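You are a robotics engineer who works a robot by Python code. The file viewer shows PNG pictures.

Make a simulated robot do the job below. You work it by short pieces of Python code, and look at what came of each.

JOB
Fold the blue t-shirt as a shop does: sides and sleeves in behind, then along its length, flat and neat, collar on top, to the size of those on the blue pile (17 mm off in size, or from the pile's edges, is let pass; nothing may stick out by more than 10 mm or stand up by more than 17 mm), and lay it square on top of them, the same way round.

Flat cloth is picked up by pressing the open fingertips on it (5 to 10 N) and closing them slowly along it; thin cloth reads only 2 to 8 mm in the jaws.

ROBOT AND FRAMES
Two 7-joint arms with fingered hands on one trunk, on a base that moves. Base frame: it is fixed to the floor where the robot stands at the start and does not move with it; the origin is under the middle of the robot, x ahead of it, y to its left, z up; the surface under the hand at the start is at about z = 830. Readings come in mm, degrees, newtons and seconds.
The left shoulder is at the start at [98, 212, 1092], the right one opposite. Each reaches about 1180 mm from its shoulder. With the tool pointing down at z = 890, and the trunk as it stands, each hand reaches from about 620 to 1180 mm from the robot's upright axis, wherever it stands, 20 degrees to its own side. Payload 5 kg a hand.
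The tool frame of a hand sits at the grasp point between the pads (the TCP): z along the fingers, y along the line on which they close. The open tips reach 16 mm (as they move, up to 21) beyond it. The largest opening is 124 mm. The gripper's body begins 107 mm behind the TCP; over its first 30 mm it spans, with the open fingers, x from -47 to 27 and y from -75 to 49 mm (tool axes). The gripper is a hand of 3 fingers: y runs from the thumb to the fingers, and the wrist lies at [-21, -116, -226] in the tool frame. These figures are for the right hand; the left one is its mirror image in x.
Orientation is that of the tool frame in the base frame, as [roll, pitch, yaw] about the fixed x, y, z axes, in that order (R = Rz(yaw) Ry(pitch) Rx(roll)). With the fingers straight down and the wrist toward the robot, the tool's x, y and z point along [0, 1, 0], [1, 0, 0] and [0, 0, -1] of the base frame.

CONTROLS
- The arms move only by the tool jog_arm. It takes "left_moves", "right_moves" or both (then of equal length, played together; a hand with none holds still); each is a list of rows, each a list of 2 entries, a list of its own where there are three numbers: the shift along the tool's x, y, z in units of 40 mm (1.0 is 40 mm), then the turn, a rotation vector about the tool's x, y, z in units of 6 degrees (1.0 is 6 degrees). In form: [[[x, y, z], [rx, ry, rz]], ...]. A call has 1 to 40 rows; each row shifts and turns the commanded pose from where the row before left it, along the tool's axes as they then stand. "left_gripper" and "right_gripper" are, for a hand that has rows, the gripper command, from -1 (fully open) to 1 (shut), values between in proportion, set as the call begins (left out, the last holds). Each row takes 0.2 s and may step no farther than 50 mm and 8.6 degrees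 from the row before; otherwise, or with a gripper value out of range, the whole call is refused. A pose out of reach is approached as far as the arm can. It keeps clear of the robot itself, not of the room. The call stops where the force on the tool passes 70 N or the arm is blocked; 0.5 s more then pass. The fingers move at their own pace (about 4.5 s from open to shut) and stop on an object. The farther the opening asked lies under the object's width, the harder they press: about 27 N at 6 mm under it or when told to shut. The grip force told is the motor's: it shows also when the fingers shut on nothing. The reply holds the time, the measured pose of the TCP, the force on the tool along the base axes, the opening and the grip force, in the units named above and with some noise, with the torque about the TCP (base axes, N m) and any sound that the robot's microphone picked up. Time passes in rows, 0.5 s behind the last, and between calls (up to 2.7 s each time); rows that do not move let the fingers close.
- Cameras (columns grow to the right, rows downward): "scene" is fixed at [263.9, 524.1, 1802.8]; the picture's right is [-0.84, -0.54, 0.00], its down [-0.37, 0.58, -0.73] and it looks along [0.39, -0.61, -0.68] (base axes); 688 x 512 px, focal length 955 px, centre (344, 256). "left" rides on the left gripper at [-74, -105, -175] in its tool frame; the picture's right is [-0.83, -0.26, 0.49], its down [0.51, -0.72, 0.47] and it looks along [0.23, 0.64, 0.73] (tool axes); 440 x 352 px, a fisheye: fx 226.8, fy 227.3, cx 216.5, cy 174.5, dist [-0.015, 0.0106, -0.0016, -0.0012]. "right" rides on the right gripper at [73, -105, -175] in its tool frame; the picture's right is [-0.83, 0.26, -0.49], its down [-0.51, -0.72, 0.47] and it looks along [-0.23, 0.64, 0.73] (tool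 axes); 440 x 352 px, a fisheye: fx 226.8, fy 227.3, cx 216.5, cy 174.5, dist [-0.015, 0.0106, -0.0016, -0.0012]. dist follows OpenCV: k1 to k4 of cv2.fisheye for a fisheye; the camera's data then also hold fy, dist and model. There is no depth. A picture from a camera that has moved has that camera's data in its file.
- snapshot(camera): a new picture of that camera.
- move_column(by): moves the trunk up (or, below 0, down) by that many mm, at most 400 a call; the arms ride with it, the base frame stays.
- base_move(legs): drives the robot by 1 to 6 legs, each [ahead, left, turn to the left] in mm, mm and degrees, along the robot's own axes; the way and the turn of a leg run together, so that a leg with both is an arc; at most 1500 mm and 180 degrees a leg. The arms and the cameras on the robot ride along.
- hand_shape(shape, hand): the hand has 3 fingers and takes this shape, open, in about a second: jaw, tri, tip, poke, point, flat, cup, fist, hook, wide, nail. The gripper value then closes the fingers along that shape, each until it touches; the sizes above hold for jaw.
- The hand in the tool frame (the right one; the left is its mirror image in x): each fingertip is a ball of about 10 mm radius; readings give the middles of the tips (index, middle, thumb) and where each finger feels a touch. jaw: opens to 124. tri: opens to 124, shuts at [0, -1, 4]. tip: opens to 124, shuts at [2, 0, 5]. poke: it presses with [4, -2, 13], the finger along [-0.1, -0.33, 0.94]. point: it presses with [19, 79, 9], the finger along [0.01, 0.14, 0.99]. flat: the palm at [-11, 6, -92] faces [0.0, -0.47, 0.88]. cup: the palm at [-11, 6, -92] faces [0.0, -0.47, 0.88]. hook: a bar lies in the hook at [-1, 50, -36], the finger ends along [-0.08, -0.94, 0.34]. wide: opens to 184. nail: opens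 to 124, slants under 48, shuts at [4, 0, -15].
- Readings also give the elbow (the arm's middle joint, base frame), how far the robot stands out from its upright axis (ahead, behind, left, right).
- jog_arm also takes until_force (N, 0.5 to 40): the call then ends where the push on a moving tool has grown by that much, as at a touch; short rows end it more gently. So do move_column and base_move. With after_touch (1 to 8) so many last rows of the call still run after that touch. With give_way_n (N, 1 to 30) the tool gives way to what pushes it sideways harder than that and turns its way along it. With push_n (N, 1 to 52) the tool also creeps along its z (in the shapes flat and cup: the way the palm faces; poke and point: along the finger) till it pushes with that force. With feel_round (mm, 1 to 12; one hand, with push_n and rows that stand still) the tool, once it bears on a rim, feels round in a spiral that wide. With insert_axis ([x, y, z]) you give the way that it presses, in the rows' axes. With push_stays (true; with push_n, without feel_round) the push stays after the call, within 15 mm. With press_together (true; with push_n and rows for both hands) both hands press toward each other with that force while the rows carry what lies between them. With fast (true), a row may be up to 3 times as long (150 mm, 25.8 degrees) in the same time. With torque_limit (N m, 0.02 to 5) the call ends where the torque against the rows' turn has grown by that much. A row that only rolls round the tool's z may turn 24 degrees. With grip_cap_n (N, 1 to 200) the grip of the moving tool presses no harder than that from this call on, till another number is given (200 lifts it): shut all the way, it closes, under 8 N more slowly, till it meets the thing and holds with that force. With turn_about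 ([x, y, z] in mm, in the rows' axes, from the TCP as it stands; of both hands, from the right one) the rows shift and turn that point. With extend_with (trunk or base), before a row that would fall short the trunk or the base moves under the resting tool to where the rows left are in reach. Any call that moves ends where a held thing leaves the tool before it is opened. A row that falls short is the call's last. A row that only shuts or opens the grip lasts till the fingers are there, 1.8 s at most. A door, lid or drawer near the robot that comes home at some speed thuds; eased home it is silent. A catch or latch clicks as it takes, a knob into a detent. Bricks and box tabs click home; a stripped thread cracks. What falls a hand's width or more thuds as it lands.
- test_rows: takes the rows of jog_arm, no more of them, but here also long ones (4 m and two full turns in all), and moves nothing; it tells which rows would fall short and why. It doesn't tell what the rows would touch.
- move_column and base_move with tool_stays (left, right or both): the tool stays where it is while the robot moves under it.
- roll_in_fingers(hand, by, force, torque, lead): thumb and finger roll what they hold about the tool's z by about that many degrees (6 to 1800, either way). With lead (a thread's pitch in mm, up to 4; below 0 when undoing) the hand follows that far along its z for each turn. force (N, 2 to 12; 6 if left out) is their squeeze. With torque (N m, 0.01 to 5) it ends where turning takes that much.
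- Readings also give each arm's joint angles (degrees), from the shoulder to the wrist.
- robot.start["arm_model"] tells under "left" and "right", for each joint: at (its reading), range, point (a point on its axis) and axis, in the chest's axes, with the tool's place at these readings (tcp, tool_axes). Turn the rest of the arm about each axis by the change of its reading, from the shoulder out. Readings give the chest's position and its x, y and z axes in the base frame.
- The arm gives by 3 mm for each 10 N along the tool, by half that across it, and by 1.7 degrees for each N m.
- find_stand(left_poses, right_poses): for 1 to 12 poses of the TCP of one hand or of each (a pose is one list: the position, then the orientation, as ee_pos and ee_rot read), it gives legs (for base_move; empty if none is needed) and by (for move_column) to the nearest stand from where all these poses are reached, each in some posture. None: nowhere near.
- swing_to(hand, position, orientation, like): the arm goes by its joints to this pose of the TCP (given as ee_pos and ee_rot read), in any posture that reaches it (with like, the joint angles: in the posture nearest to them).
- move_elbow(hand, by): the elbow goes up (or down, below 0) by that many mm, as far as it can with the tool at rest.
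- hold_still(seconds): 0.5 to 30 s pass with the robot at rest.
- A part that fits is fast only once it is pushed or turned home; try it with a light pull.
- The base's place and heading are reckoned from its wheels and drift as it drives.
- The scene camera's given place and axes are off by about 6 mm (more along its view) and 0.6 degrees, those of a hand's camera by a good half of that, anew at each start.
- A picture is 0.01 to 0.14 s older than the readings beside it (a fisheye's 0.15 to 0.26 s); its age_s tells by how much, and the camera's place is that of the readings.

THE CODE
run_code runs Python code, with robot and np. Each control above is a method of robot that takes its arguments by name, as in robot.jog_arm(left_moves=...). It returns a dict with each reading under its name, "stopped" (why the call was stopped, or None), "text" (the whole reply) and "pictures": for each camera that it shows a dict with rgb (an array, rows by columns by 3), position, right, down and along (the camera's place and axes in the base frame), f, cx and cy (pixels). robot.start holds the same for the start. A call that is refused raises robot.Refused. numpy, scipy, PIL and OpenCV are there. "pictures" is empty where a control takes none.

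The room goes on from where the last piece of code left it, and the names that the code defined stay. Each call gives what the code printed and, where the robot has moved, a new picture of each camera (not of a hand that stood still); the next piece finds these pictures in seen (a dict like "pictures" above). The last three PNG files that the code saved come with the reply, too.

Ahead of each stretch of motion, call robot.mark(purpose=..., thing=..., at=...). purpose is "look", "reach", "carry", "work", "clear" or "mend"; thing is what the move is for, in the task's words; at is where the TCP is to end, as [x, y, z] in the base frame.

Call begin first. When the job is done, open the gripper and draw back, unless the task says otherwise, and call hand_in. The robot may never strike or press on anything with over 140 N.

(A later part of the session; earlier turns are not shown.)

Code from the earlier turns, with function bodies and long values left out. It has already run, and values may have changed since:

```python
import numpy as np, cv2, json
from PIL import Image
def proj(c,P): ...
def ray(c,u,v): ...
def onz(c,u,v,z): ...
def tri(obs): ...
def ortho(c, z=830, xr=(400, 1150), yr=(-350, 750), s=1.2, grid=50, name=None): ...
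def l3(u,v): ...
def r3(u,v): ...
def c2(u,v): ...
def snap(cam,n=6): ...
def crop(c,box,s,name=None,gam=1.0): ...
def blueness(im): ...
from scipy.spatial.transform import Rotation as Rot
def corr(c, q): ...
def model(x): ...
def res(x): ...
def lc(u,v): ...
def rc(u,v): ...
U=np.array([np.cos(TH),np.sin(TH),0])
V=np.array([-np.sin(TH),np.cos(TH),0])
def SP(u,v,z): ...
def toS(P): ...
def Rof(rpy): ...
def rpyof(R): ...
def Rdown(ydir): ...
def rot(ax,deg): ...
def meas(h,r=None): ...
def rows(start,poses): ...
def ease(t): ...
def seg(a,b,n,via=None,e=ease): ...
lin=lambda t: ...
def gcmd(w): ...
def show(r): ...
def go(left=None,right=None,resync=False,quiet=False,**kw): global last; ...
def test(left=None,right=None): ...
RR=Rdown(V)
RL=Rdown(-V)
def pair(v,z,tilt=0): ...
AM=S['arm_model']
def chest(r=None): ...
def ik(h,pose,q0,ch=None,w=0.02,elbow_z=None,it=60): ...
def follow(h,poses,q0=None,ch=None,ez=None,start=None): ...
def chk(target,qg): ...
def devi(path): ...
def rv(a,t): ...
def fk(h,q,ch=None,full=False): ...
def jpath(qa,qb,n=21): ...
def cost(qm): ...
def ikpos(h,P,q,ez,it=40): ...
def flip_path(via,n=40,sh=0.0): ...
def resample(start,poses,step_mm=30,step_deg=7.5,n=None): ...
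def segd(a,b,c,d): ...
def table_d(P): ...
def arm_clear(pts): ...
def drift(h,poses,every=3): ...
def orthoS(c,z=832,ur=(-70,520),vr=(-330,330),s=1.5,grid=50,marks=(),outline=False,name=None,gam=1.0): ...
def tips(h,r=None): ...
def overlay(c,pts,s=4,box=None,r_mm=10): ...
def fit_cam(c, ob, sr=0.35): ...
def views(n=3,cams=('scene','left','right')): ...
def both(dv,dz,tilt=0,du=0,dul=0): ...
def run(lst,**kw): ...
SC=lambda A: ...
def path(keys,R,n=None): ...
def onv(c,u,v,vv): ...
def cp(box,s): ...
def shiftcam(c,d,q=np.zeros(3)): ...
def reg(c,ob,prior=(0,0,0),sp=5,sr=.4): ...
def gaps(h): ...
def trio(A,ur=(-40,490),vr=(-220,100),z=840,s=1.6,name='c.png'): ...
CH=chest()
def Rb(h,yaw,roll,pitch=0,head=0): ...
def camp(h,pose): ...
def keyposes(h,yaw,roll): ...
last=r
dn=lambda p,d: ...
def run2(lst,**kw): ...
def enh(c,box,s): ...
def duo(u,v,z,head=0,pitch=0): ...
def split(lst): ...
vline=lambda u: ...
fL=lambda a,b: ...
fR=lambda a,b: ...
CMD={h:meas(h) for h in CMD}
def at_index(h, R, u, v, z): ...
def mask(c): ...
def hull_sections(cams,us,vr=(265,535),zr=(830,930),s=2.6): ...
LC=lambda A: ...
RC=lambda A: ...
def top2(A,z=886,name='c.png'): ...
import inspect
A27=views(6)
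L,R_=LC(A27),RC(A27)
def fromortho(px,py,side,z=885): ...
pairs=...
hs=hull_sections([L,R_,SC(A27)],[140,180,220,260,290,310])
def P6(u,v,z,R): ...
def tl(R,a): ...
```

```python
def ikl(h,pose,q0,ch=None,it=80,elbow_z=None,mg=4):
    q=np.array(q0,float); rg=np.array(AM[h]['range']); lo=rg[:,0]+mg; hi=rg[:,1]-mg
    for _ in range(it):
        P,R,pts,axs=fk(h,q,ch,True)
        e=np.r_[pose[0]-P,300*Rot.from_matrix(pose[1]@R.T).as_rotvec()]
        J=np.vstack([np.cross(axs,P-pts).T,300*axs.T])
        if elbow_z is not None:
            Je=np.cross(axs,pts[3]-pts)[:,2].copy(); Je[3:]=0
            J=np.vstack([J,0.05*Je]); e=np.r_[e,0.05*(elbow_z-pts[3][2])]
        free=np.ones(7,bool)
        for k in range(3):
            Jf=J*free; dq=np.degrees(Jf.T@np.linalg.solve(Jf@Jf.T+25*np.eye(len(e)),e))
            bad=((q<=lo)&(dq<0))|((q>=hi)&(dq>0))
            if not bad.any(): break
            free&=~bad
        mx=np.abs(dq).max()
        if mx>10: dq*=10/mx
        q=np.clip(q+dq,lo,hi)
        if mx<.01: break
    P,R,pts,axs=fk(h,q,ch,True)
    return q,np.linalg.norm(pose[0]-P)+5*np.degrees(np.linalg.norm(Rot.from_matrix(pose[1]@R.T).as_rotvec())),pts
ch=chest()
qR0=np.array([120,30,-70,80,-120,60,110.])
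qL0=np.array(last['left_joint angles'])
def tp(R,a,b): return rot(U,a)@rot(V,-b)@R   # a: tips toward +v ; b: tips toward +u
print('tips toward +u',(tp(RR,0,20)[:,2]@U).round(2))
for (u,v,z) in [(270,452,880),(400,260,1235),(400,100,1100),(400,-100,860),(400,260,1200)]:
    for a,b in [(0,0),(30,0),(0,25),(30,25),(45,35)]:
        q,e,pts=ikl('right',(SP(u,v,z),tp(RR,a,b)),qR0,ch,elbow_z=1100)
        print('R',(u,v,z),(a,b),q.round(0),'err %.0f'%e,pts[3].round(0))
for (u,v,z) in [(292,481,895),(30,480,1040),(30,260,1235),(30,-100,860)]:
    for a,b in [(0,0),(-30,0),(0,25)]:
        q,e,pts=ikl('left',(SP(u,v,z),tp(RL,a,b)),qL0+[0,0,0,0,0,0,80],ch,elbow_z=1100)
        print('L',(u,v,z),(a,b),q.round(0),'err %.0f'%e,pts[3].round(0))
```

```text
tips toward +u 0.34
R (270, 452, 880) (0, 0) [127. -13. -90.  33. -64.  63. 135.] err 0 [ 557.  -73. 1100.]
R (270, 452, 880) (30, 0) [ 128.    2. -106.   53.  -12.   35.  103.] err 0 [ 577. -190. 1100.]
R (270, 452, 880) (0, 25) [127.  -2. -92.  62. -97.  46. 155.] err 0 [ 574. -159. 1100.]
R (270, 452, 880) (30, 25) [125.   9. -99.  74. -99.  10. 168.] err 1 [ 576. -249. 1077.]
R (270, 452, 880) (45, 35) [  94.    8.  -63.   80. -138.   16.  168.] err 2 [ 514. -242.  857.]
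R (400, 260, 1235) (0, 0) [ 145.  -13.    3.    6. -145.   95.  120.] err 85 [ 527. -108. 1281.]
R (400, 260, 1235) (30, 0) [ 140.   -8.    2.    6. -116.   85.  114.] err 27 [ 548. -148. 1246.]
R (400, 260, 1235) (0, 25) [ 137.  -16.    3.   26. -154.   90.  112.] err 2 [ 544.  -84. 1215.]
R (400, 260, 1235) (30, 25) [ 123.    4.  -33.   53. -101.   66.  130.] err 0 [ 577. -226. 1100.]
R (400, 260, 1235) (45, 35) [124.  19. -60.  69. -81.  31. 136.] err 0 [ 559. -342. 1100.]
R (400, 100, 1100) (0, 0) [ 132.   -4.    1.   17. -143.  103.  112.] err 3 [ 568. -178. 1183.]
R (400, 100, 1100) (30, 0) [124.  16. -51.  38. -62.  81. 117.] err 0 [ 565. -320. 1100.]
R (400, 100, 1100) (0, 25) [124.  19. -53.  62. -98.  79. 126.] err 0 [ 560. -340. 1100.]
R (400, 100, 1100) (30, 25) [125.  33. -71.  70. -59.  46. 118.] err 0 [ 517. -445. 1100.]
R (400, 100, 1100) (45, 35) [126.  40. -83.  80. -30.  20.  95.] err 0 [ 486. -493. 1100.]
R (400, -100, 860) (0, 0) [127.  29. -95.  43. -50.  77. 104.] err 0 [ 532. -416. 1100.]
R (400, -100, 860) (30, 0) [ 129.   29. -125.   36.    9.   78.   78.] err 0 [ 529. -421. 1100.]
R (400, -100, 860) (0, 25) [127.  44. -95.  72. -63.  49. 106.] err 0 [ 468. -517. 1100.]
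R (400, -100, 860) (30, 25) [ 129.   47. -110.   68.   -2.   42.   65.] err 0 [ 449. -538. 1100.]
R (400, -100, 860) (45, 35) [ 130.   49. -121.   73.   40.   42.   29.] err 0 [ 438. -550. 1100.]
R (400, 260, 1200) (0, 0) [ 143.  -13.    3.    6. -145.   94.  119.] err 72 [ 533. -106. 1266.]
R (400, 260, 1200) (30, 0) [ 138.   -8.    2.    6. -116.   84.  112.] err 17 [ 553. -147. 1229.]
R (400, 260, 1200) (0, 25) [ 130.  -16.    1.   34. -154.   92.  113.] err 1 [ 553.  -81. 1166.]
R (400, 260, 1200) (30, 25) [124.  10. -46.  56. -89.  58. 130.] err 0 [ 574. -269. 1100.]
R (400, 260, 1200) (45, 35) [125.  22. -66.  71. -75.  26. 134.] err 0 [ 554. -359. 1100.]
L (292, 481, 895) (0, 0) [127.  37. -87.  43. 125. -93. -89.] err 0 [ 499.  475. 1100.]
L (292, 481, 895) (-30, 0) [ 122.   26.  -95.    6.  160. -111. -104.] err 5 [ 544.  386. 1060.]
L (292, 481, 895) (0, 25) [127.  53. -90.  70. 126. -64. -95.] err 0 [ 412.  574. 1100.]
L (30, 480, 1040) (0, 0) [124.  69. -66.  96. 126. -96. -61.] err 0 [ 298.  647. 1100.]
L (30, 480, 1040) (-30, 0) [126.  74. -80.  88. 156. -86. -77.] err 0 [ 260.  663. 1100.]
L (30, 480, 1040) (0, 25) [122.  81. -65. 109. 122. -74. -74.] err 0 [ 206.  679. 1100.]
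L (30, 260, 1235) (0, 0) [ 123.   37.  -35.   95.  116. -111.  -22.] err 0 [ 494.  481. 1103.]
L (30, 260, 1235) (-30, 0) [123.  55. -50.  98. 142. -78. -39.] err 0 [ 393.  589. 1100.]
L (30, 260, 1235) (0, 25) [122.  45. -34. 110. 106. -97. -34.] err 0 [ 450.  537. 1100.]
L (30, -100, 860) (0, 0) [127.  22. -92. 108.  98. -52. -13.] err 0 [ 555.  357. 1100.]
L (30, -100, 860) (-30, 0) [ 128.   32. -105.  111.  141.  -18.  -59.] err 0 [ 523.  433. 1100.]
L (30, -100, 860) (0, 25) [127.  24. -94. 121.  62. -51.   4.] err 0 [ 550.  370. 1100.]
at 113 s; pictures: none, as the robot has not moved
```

```python
hL=(SP(291,487,945),RL)
pl=seg(CMD['left'],(SP(208,548,935),Rb('left',18,0,0,-3)),4,e=lambda t:t*t*.5+t*.5)
pl+=seg(pl[-1],hL,12,via=SP(250,550,975),e=lambda t:1-(1-t)**1.6)
hR=(SP(215,190,1050),Rb('right',35,0,0,-3))
pr=seg(CMD['right'],hR,16,via=SP(196,240,1000))
drift('left',pl,4); drift('right',pr,4)
r=test(pl,pr)
q=np.array(last['right_joint angles'])
for ps in pr: q,e,pts=ik('right',ps,q,ch,it=15)
wR=(SP(255,270,1010),tp(RR,10,0))
qb,e,pts=ikl('right',wR,[127,0,-95,55,-55,65,125],ch,elbow_z=1130); print(qb.round(0),e,pts[3])
CH=ch
pa=jpath(q,qb,13)
for P,R,pts,axs in pa: print(toS(P).round(0),'cam',toS(camp('right',(P,R))).round(0),'elbow',pts[3].round(0))
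print(devi(pa))
```

```text
left 0 [102.  65. -55.  93.  78. -67.   4.] err 0 elbow [ 317.  632. 1020.] clear 248
left 4 [107.  60. -53.  84.  89. -74. -17.] err 0 elbow [ 352.  614. 1031.] clear 268
left 8 [113.  48. -53.  63. 100. -89. -53.] err 0 elbow [ 433.  551. 1041.] clear 247
left 12 [ 118.   38.  -55.   47.  101. -101.  -76.] err 0 elbow [ 491.  485. 1060.] clear 244
left 15 [ 120.   34.  -56.   41.  101. -105.  -84.] err 0 elbow [ 510.  455. 1069.] clear 247
right 0 [ 125.   15.  -87.   96. -127.   88.  -97.] err 0 elbow [ 568. -304. 1089.] clear 259
right 4 [ 128.   18.  -84.   97. -123.   86. -106.] err 0 elbow [ 564. -323. 1114.] clear 284
right 8 [ 131.   21.  -80.   97. -117.   83. -118.] err 0 elbow [ 555. -349. 1136.] clear 306
right 12 [ 132.   24.  -78.   96. -111.   80. -130.] err 0 elbow [ 546. -373. 1148.] clear 318
right 15 [ 132.   25.  -76.   95. -108.   79. -136.] err 0 elbow [ 541. -384. 1151.] clear 321
every row is in reach
left fingertips at the last pose, as now bent (base frame): [[894.0, 322.0, 940.0], [918.0, 320.0, 940.0], [911.0, 408.0, 943.0]]
right fingertips at the last pose, as now bent (base frame): [[837.0, 103.0, 1046.0], [848.0, 80.0, 1046.0], [763.0, 56.0, 1047.0]]
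[130.  18. -81.  69. -64.  61. 143.] 3.269253078834968e-05 [ 562.9 -322.8 1130. ]
[ 215.  190. 1050.] cam [  87.  196. 1225.] elbow [ 541. -384. 1151.]
[ 214.  218. 1051.] cam [ 125.  216. 1249.] elbow [ 544. -379. 1149.]
[ 220.  243. 1057.] cam [ 172.  221. 1267.] elbow [ 546. -374. 1147.]
[ 235.  261. 1064.] cam [ 221.  209. 1274.] elbow [ 548. -369. 1146.]
[ 254.  271. 1069.] cam [ 265.  184. 1267.] elbow [ 550. -364. 1144.]
[ 274.  274. 1068.] cam [ 296.  152. 1246.] elbow [ 551. -359. 1142.]
[ 292.  270. 1062.] cam [ 309.  118. 1215.] elbow [ 553. -354. 1141.]
[ 304.  263. 1050.] cam [ 304.   91. 1182.] elbow [ 555. -349. 1139.]
[ 307.  255. 1035.] cam [ 282.   75. 1152.] elbow [ 557. -344. 1137.]
[ 301.  250. 1020.] cam [ 250.   73. 1133.] elbow [ 558. -338. 1135.]
[ 288.  251. 1009.] cam [ 217.   84. 1129.] elbow [ 560. -333. 1134.]
[ 271.  257. 1005.] cam [ 192.  107. 1141.] elbow [ 561. -328. 1132.]
[ 255.  270. 1010.] cam [ 182.  136. 1164.] elbow [ 563. -323. 1130.]
63.29632846992653
at 113 s; pictures: scene
```

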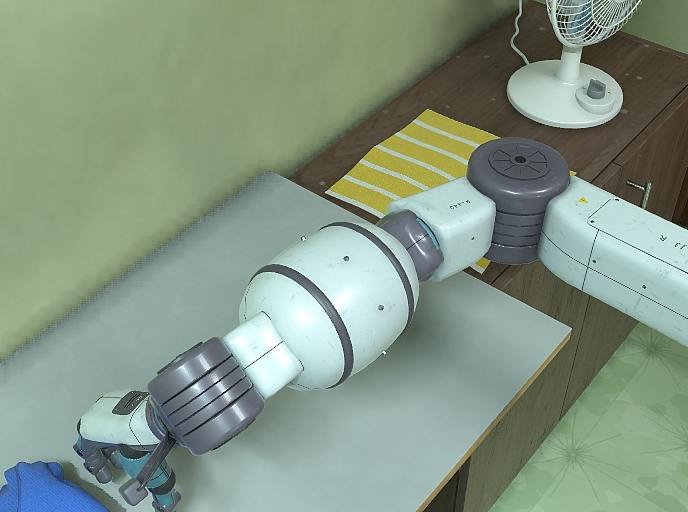

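```python
robot.mark(purpose='mend',thing='blue t-shirt, left shoulder corner (packet lies puckered, to be refolded)',at=hL[0].tolist())
go(pl,pr,left_gripper=gcmd(46),right_gripper=gcmd(56))
robot.mark(purpose='reach',thing='blue t-shirt, hem at the left side',at=wR[0].tolist())
last=robot.swing_to(hand='right',position=wR[0].tolist(),orientation=rpyof(wR[1]).tolist(),like=qb.tolist()); CMD['right']=wR; show(last)
A28=views(5)
def two(A,name='a.png',s=2.2): Image.fromarray(np.hstack([cv2.resize(A[k]['rgb'].astype(np.uint8),None,fx=s,fy=s,interpolation=cv2.INTER_CUBIC) for k in ('left','right')])).save(name)
two(A28); top2(A28,z=890)
```

```text
Traceback (most recent call last):
  File "code71", line 2, in <module>
    go(pl,pr,left_gripper=gcmd(46),right_gripper=gcmd(56))
    ~~^^^^^^^^^^^^^^^^^^^^^^^^^^^^^^^^^^^^^^^^^^^^^^^^^^^^
  File "code6", line 41, in go
    r=robot.jog_arm(**a,**kw); last=r
Refused: row 5 steps farther than a row can; nothing moved
at 113 s; pictures: scene
```

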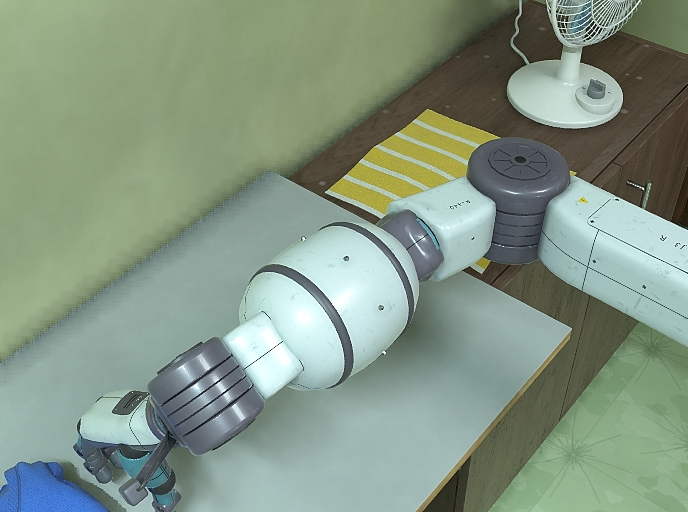

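```python
from scipy.interpolate import CubicSpline, PchipInterpolator
from scipy.spatial.transform import RotationSpline
def spl(start,keys,pchip=False,v0=None):
    # keys: [(row index, pose)]; smooth, starts and ends at rest
    ts=[0]+[k[0] for k in keys]; ps=[start]+[k[1] for k in keys]; R0=start[1]
    X=np.array([np.r_[toS(p),Rot.from_matrix(R@R0.T).as_rotvec()] for p,R in ps])
    f=PchipInterpolator([-1e-3]+ts+[ts[-1]+1e-3],np.vstack([X[0],X,X[-1]])) if pchip else CubicSpline(ts,X,bc_type='clamped')
    out=[]
    for i in range(1,ts[-1]+1):
        x=f(i); out.append((SP(*x[:3]),Rot.from_rotvec(x[3:]).as_matrix()@R0))
    out[-1]=ps[-1]
    return out
def steps(h,ps):
    r=np.array(rows(CMD[h],ps)); return round(float(np.linalg.norm(r[:,0],axis=1).max()*40),1),round(float(np.linalg.norm(r[:,1],axis=1).max()*6),1)
print(toS(SP(1.234,5.678,9.1)))
pl=spl(CMD['left'],[(5,(SP(210,548,935),Rb('left',26,0,0,-3))),(11,(SP(262,520,962),Rb('left',70,0,0,-2))),(17,hL)])
pr=seg(CMD['right'],hR,17,via=SP(196,240,1000))
print(steps('left',pl),steps('right',pr))
robot.mark(purpose='mend',thing='blue t-shirt, left shoulder corner (packet lies puckered, to be refolded)',at=hL[0].tolist())
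go(pl,pr,left_gripper=gcmd(46),right_gripper=gcmd(56))
robot.mark(purpose='reach',thing='blue t-shirt, hem at the left side',at=wR[0].tolist())
last=robot.swing_to(hand='right',position=wR[0].tolist(),orientation=rpyof(wR[1]).tolist(),like=qb.tolist()); CMD['right']=wR; show(last)
A28=views(5)
def two(A,name='a.png',s=2.2): Image.fromarray(np.hstack([cv2.resize(A[k]['rgb'].astype(np.uint8),None,fx=s,fy=s,interpolation=cv2.INTER_CUBIC) for k in ('left','right')])).save(name)
two(A28); top2(A28,z=890)
```

```text
[1.2 5.7 9.1]
(13.6, 7.6) (14.2, 2.2)
t 117.2 stopped None
left uvz [289.5 486.2 944.9] dcmd [-1.6 -0.7 -0.1] rpy [180.    0.3  -5.6] F [0.0, -0.1, -0.3] w 46.6 gf 0.1
   tips [[-8.0, 31.9, 4.7], [15.5, 31.3, 3.9], [0.2, -34.5, 3.0]] q [119.1, 33.9, -54.1, 41.0, 99.7, -105.6, -83.5]
right uvz [ 213.8  189.1 1051.4] dcmd [-1.3 -0.8  1.4] rpy [-179.8    0.2  116.2] F [-0.5, 0.1, -0.3] w 55.7 gf 0.1
   tips [[9.2, 36.8, 4.6], [-16.2, 36.7, 5.1], [0.3, -38.7, 3.1]] q [131.8, 25.1, -75.4, 95.1, -108.7, 80.0, -136.1]
t 124.6 stopped None
left uvz [289.6 486.4 945.4] dcmd [-1.5 -0.5  0.4] rpy [180.    0.3  -5.6] F [-0.1, 0.0, -0.5] w 46.6 gf 0.1
   tips [[-8.0, 31.9, 4.7], [15.5, 31.3, 3.9], [0.2, -34.5, 3.0]] q [119.7, 34.1, -55.7, 40.8, 101.0, -105.1, -83.6]
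right uvz [ 255.5  269.9 1009.9] dcmd [ 0.5 -0.2 -0.1] rpy [170.    0.1 174.4] F [-0.3, 0.2, -1.2] w 55.7 gf 0.2
   tips [[9.2, 36.8, 4.6], [-16.2, 36.7, 5.1], [0.3, -38.7, 3.1]] q [129.4, 17.7, -80.7, 69.6, -64.1, 61.3, 143.4]
at 125 s; pictures: scene, right, left, a.png, c.png
```

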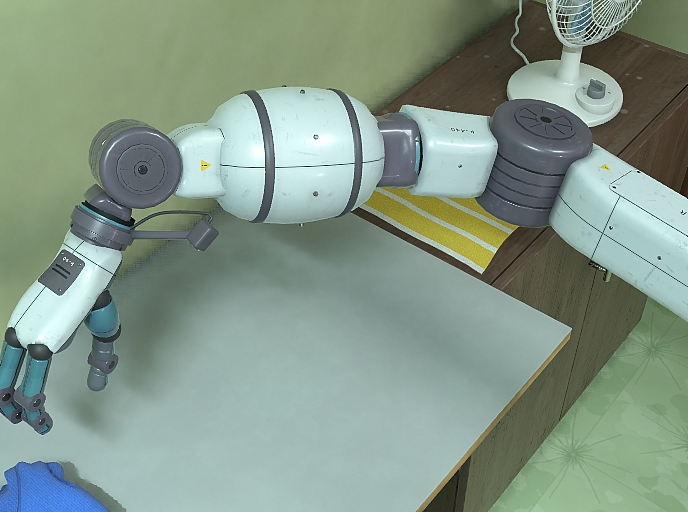

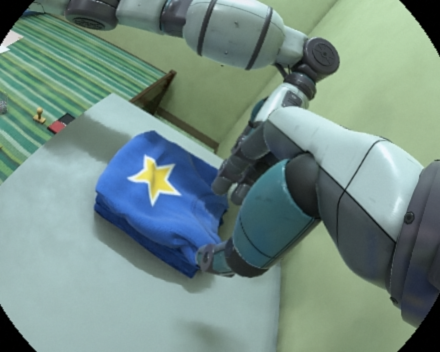

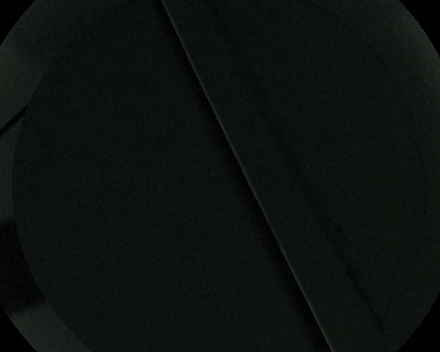

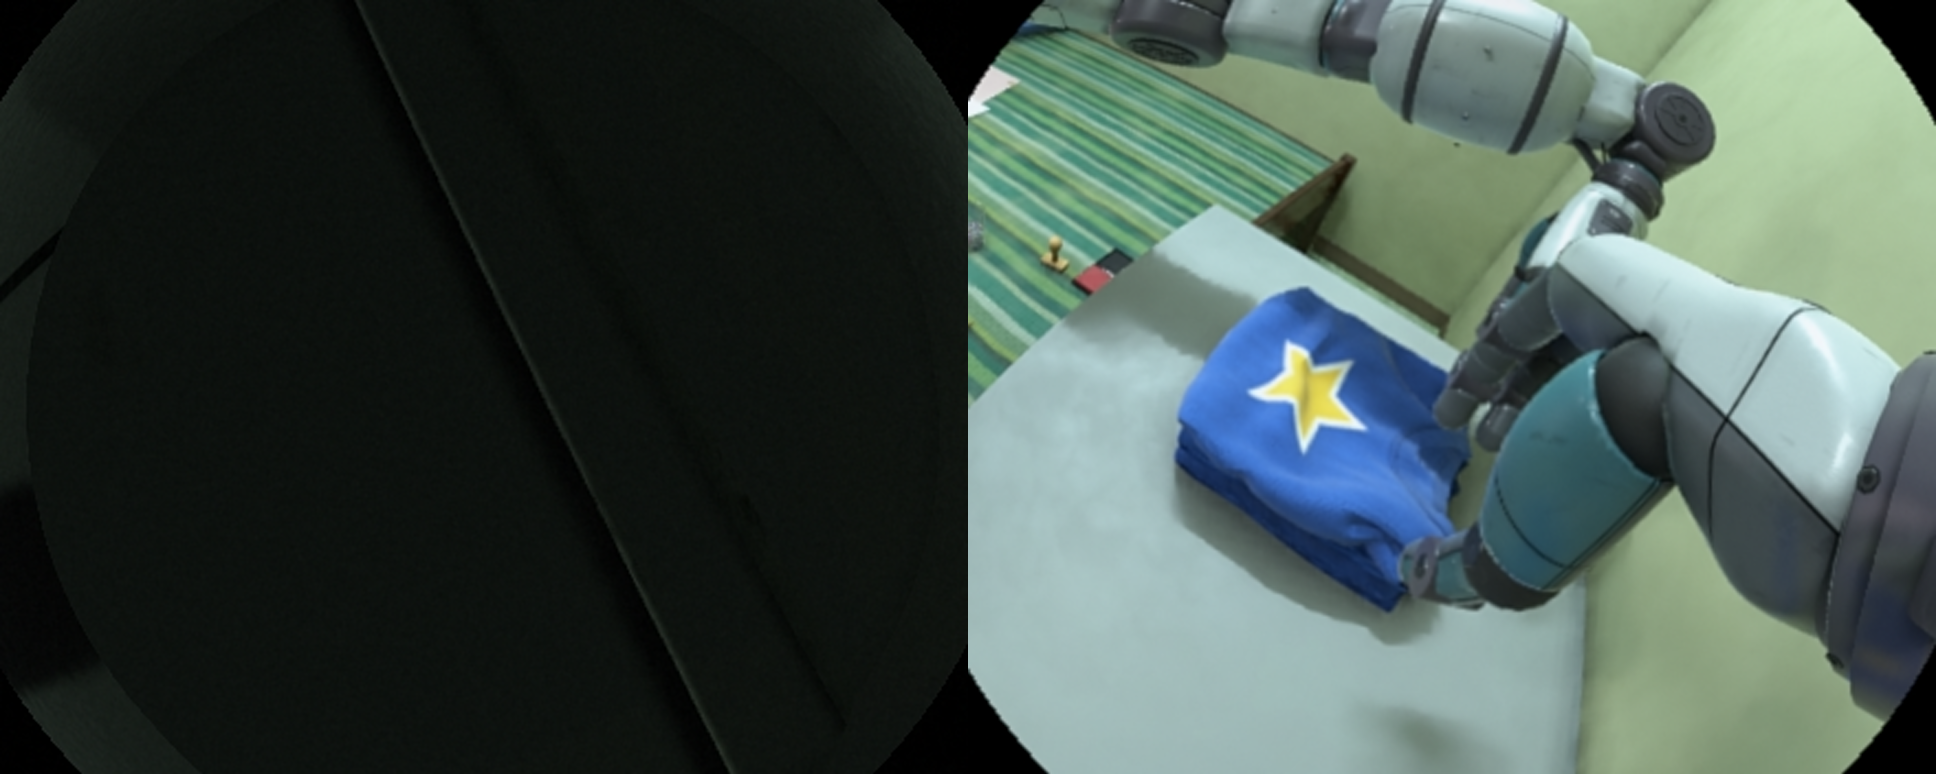

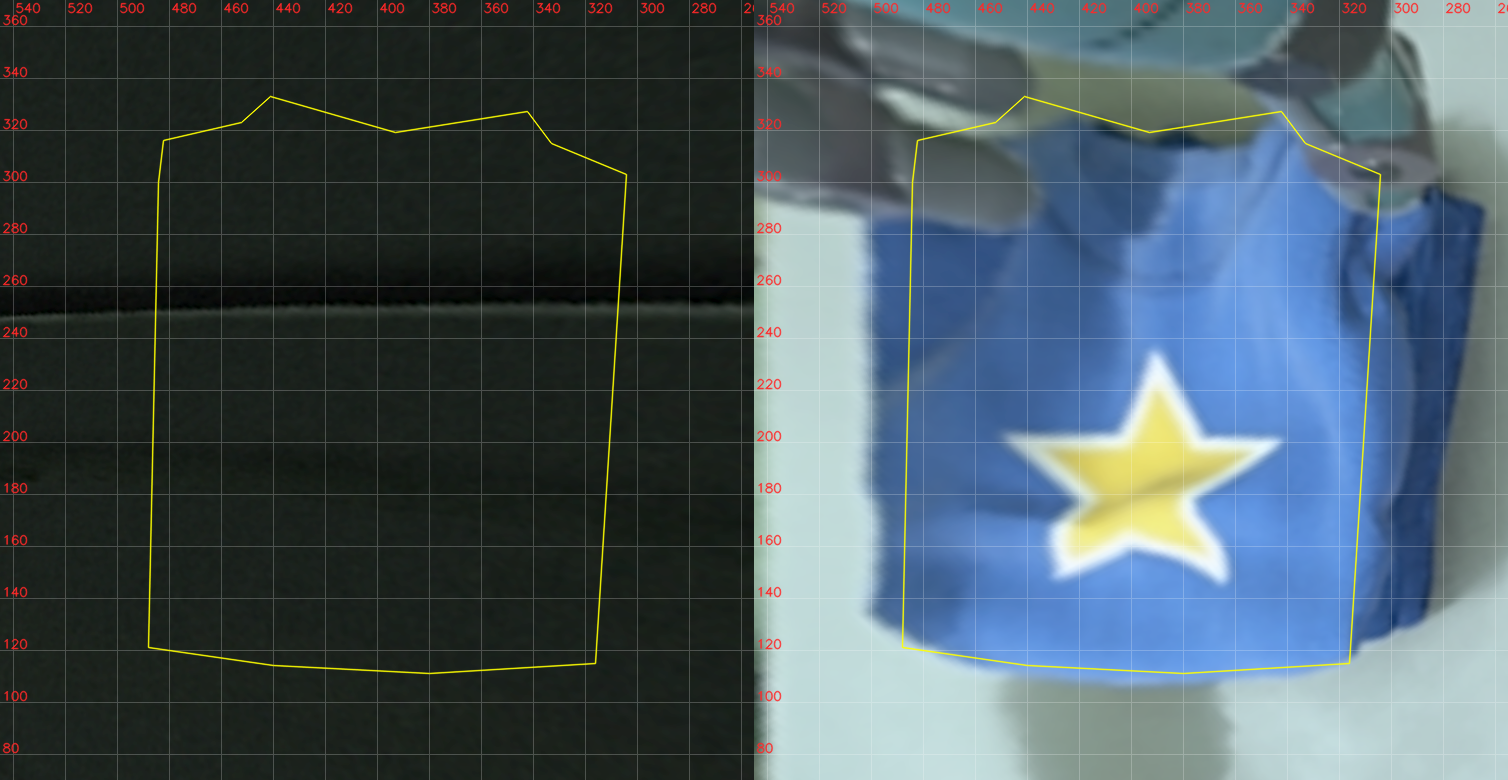

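```python
gL=(SP(290,486,894),RL)
robot.mark(purpose='mend',thing='blue t-shirt, left shoulder corner',at=gL[0].tolist())
r=go(seg(CMD['left'],gL,6),until_force=6)
g2=(CMD['left'][0]-V*3,RL)
r=go(seg(CMD['left'],g2,9,e=lin),left_gripper=1.0)
print(gaps('left'))
ok=last['left_finger_force']>15
if ok:
    c=np.array([105,878]); arc=lambda a,rr,v=484:(SP(c[0]+rr*np.cos(np.radians(a)),v,c[1]+rr*np.sin(np.radians(a))),RL)
    pl=spl(CMD['left'],[(5,arc(25,186)),(10,arc(62,186)),(15,arc(100,186)),(20,arc(122,186))])
    print(steps('left',pl))
    robot.mark(purpose='mend',thing='blue t-shirt: peel the collar half open',at=pl[-1][0].tolist())
    go(pl); print(gaps('left'))
    A29=views(5); two(A29); top2(A29,z=872)
```

```text
t 126.9 stopped None
left uvz [288.7 485.3 896.1] dcmd [-1.4 -0.6  2.1] rpy [180.    0.3  -5.6] F [0.2, 0.5, 3.6] w 46.4 gf 0.1
   tips [[-8.0, 31.9, 4.7], [15.5, 31.3, 3.9], [0.2, -34.5, 3.0]] q [115.6, 34.7, -54.8, 42.6, 100.1, -102.5, -84.9]
right uvz [ 254.8  269.9 1010.6] dcmd [-0.2 -0.1  0.6] rpy [170.    0.1 174.5] F [-0.2, 0.2, -0.4] w 55.7 gf 0.1
   tips [[9.2, 36.8, 4.6], [-16.2, 36.7, 5.1], [0.3, -38.7, 3.1]] q [129.4, 17.6, -80.6, 69.5, -64.0, 61.5, 143.2]
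t 131.5 stopped None
left uvz [288.3 483.  894.5] dcmd [-1.7  0.2  0.5] rpy [-179.9    0.3   -5.6] F [0.8, 1.1, 0.7] w 0.0 gf 27.3
   tips [[-9.4, 3.4, 5.0], [13.7, 1.0, 5.4], [1.4, -13.2, 4.2]] q [115.3, 34.8, -54.7, 43.3, 100.1, -102.3, -84.4]
right uvz [ 254.9  270.  1010.5] dcmd [-0.1  0.   0.5] rpy [170.    0.  174.5] F [-0.3, 0.3, -0.5] w 55.7 gf 0.0
   tips [[9.2, 36.8, 4.6], [-16.2, 36.7, 5.1], [0.3, -38.7, 3.1]] q [129.4, 17.6, -80.6, 69.5, -64.0, 61.5, 143.2]
[19.8 18.8]
(25.3, 0.0)
t 136.6 stopped None
left uvz [   5.   483.8 1037.6] dcmd [-1.5 -0.1  1.9] rpy [-179.8    0.3   -5.6] F [0.4, -0.2, -0.6] w 0.0 gf 27.2
   tips [[-9.4, 3.4, 5.0], [13.7, 1.0, 5.4], [1.4, -13.2, 4.2]] q [107.1, 68.4, -44.7, 99.0, 121.9, -101.1, -56.2]
right uvz [ 255.1  269.9 1010.3] dcmd [ 0.1 -0.2  0.3] rpy [170.    0.  174.5] F [-0.2, 0.5, 0.0] w 55.7 gf 0.1
   tips [[9.2, 36.8, 4.6], [-16.2, 36.7, 5.1], [0.3, -38.7, 3.1]] q [129.3, 17.6, -80.6, 69.5, -64.0, 61.5, 143.2]
[19.8 18.8]
at 137 s; pictures: scene, left, a.png, c.png
```

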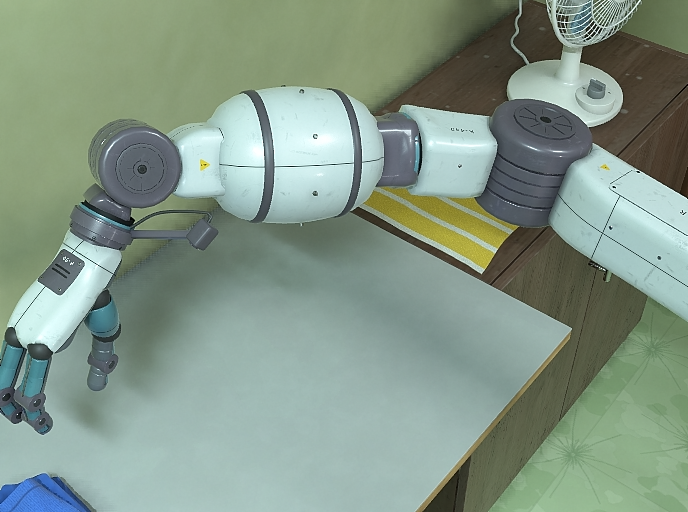

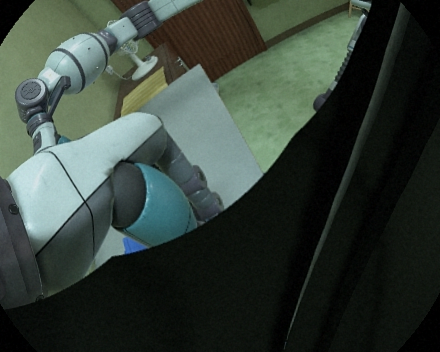

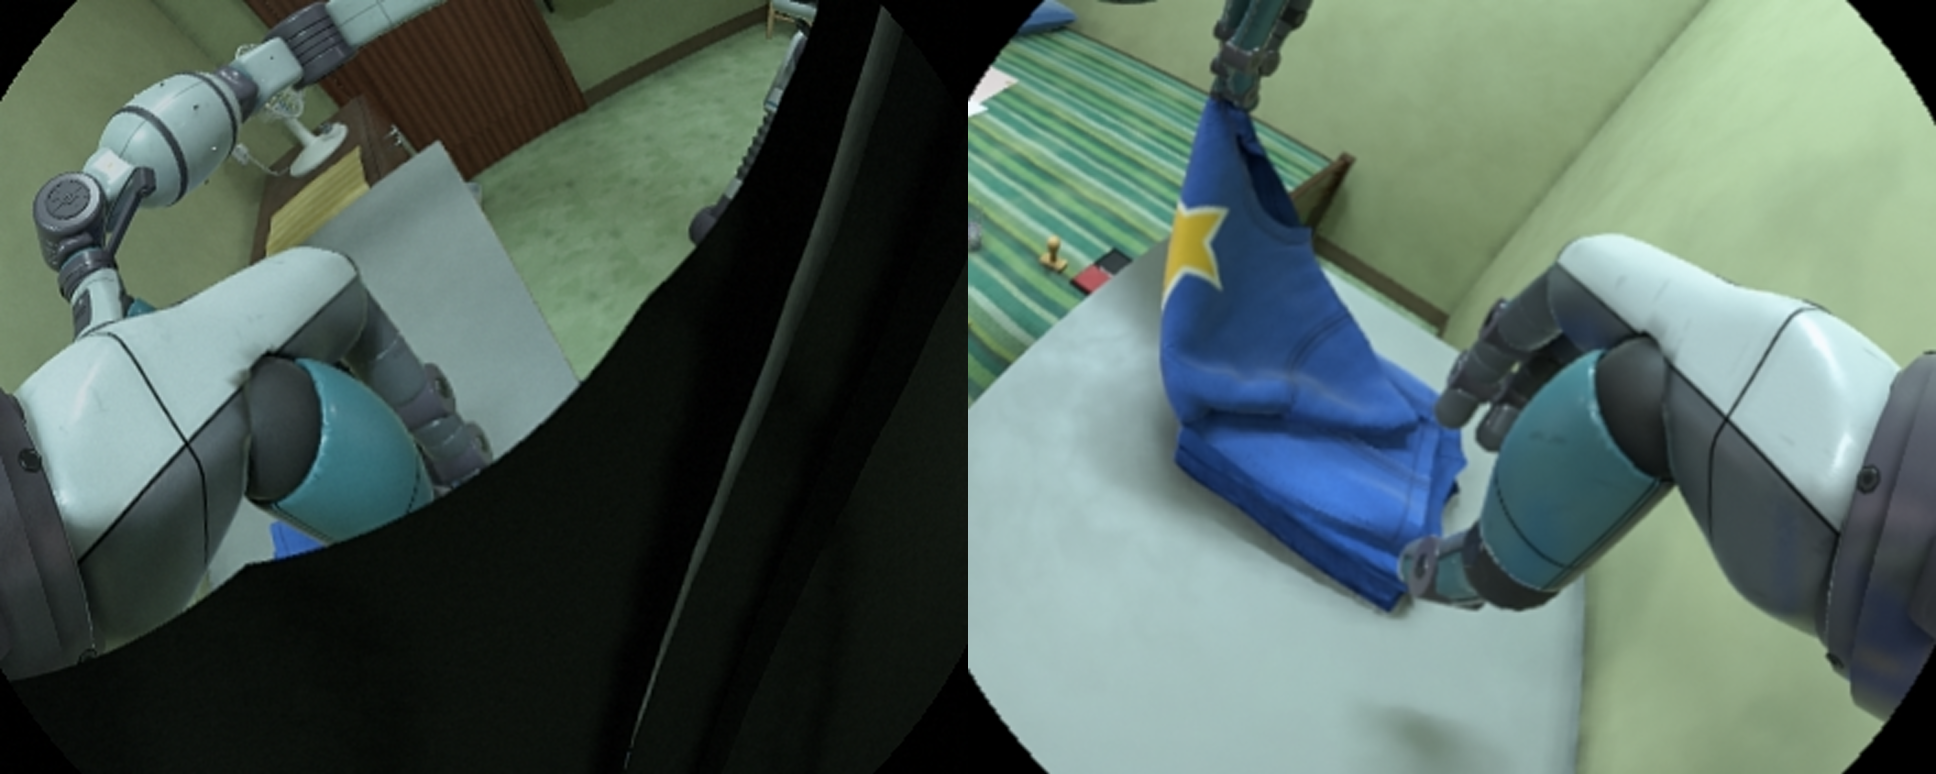

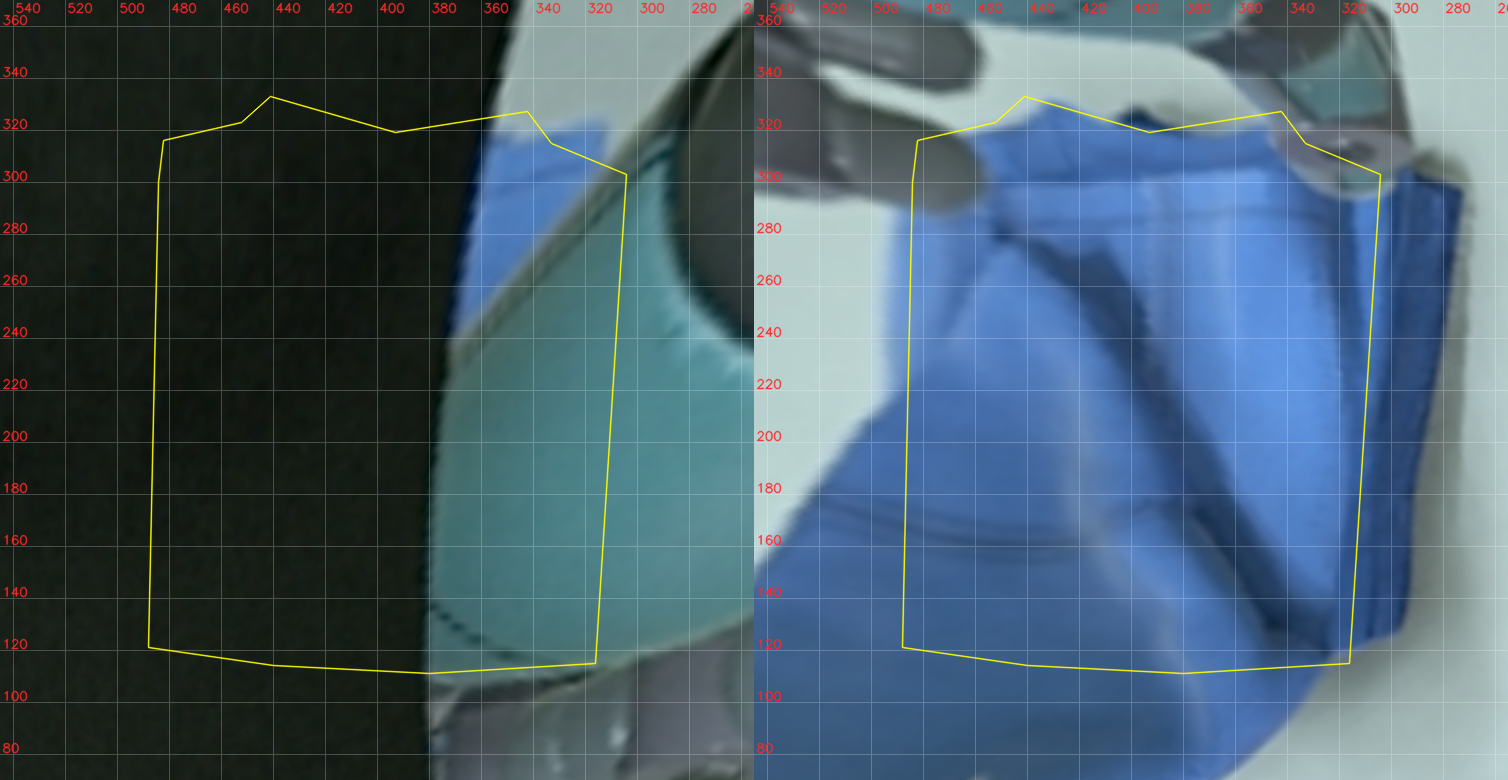

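```python
A29=views(10,('right','scene'))
Image.fromarray(crop(A29['right'],(70,30,250,290),4.5,gam=.75)).save('a.png')
Image.fromarray(enh(A29['right'],(80,130,240,290),6)).save('b.png')
Image.fromarray(crop(A29['scene'],(0,430,140,512),6,gam=.8)).save('c.png')
```

```text
at 137 s; pictures: a.png, b.png, c.png
```

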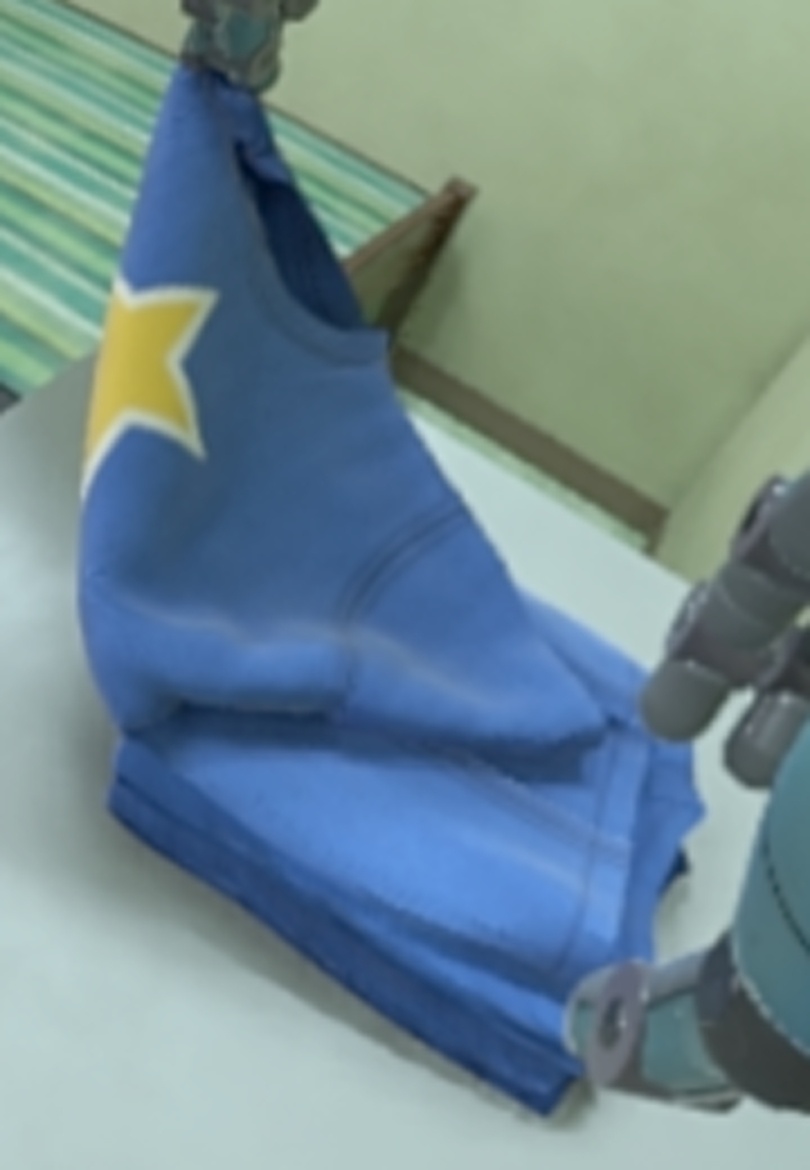

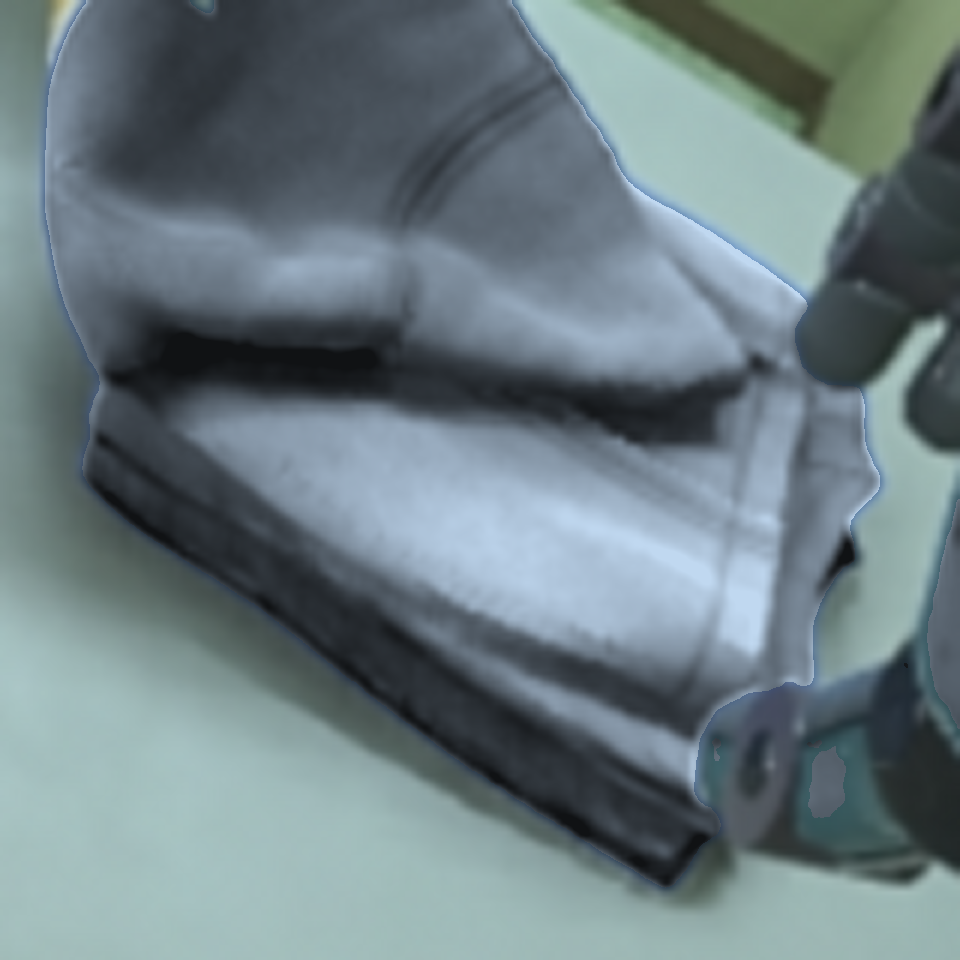

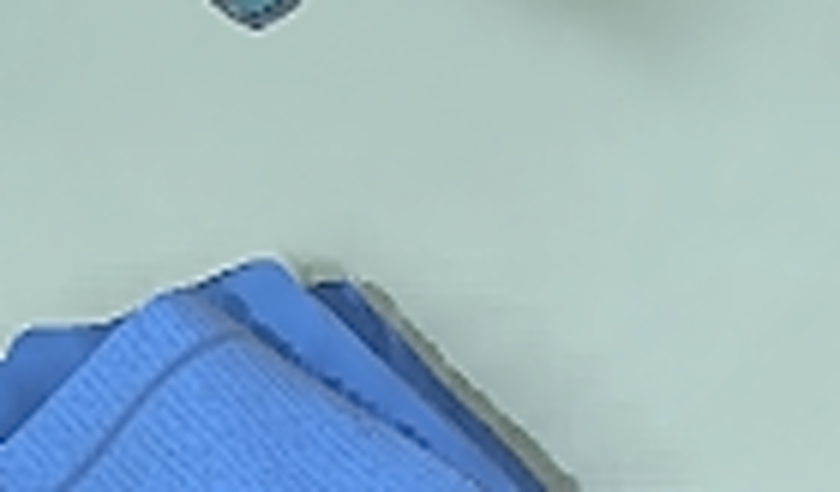

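```python
hR=(SP(264,444,935),tp(RR,5,0))
pr=seg(CMD['right'],hR,14,via=SP(262,400,1000))
pl=seg(CMD['left'],(SP(-75,445,992),tp(RL,0,-5)),14,via=SP(-40,465,1030))
print(steps('left',pl),steps('right',pr)); drift('right',pr,5); drift('left',pl,5)
r=robot.test_rows(left_moves=rows(CMD['left'],pl),right_moves=rows(CMD['right'],pr+[(SP(264,444,875),tp(RR,2,0))])[:-1]); print(r['text'][:200])
if r['text'].startswith('every row'):
    robot.mark(purpose='reach',thing='blue t-shirt, hem at the left side',at=hR[0].tolist())
    go(pl,pr,right_gripper=gcmd(54)); print(gaps('left'))
    A30=views(6); two(A30); top2(A30,z=870)
```

```text
(9.0, 0.4) (17.9, 0.4)
right 0 [129.  16. -81.  68. -64.  61. 144.] err 0 elbow [ 565. -312. 1130.] clear 300
right 5 [130.   6. -82.  58. -65.  61. 143.] err 0 elbow [ 576. -226. 1132.] clear 302
right 10 [129.  -4. -84.  46. -66.  62. 140.] err 0 elbow [ 572. -144. 1121.] clear 291
right 13 [128.  -7. -84.  42. -66.  62. 139.] err 0 elbow [ 568. -119. 1113.] clear 283
left 0 [ 107.   69.  -45.  100.  122. -101.  -56.] err 0 elbow [ 291.  649. 1054.] clear 343
left 5 [105.  72. -45. 105. 124. -99. -54.] err 0 elbow [ 267.  659. 1056.] clear 351
left 10 [102.  75. -45. 110. 126. -95. -53.] err 0 elbow [ 240.  668. 1058.] clear 352
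left 13 [100.  77. -45. 113. 127. -94. -52.] err 0 elbow [ 230.  672. 1059.] clear 349
every row is in reach
left fingertips at the last pose, as now bent (base frame): [[528.0, 356.0, 989.0], [551.0, 356.0, 987.0], [540.0, 372.0, 989.0]]
right fingertips at the last pose, as now bent (
t 140.2 stopped None
left uvz [-77.1 445.1 993.4] dcmd [-2.1  0.3  1.4] rpy [-180.     5.1   -5.6] F [0.3, 0.3, -0.5] w 0.0 gf 26.8
   tips [[-9.4, 3.4, 5.0], [13.7, 1.0, 5.4], [1.4, -13.2, 4.2]] q [99.3, 76.7, -43.9, 112.8, 126.8, -94.2, -52.0]
right uvz [264.1 443.1 934.4] dcmd [ 0.  -0.9 -0.6] rpy [174.9  -0.2 174.6] F [-0.6, -0.1, -0.4] w 54.4 gf 0.1
   tips [[8.7, 36.6, 5.5], [-16.0, 36.1, 4.9], [0.3, -38.1, 3.3]] q [127.5, -6.9, -84.1, 41.6, -66.3, 61.8, 138.3]
[19.8 18.8]
at 141 s; pictures: scene, right, left, a.png, c.png
```

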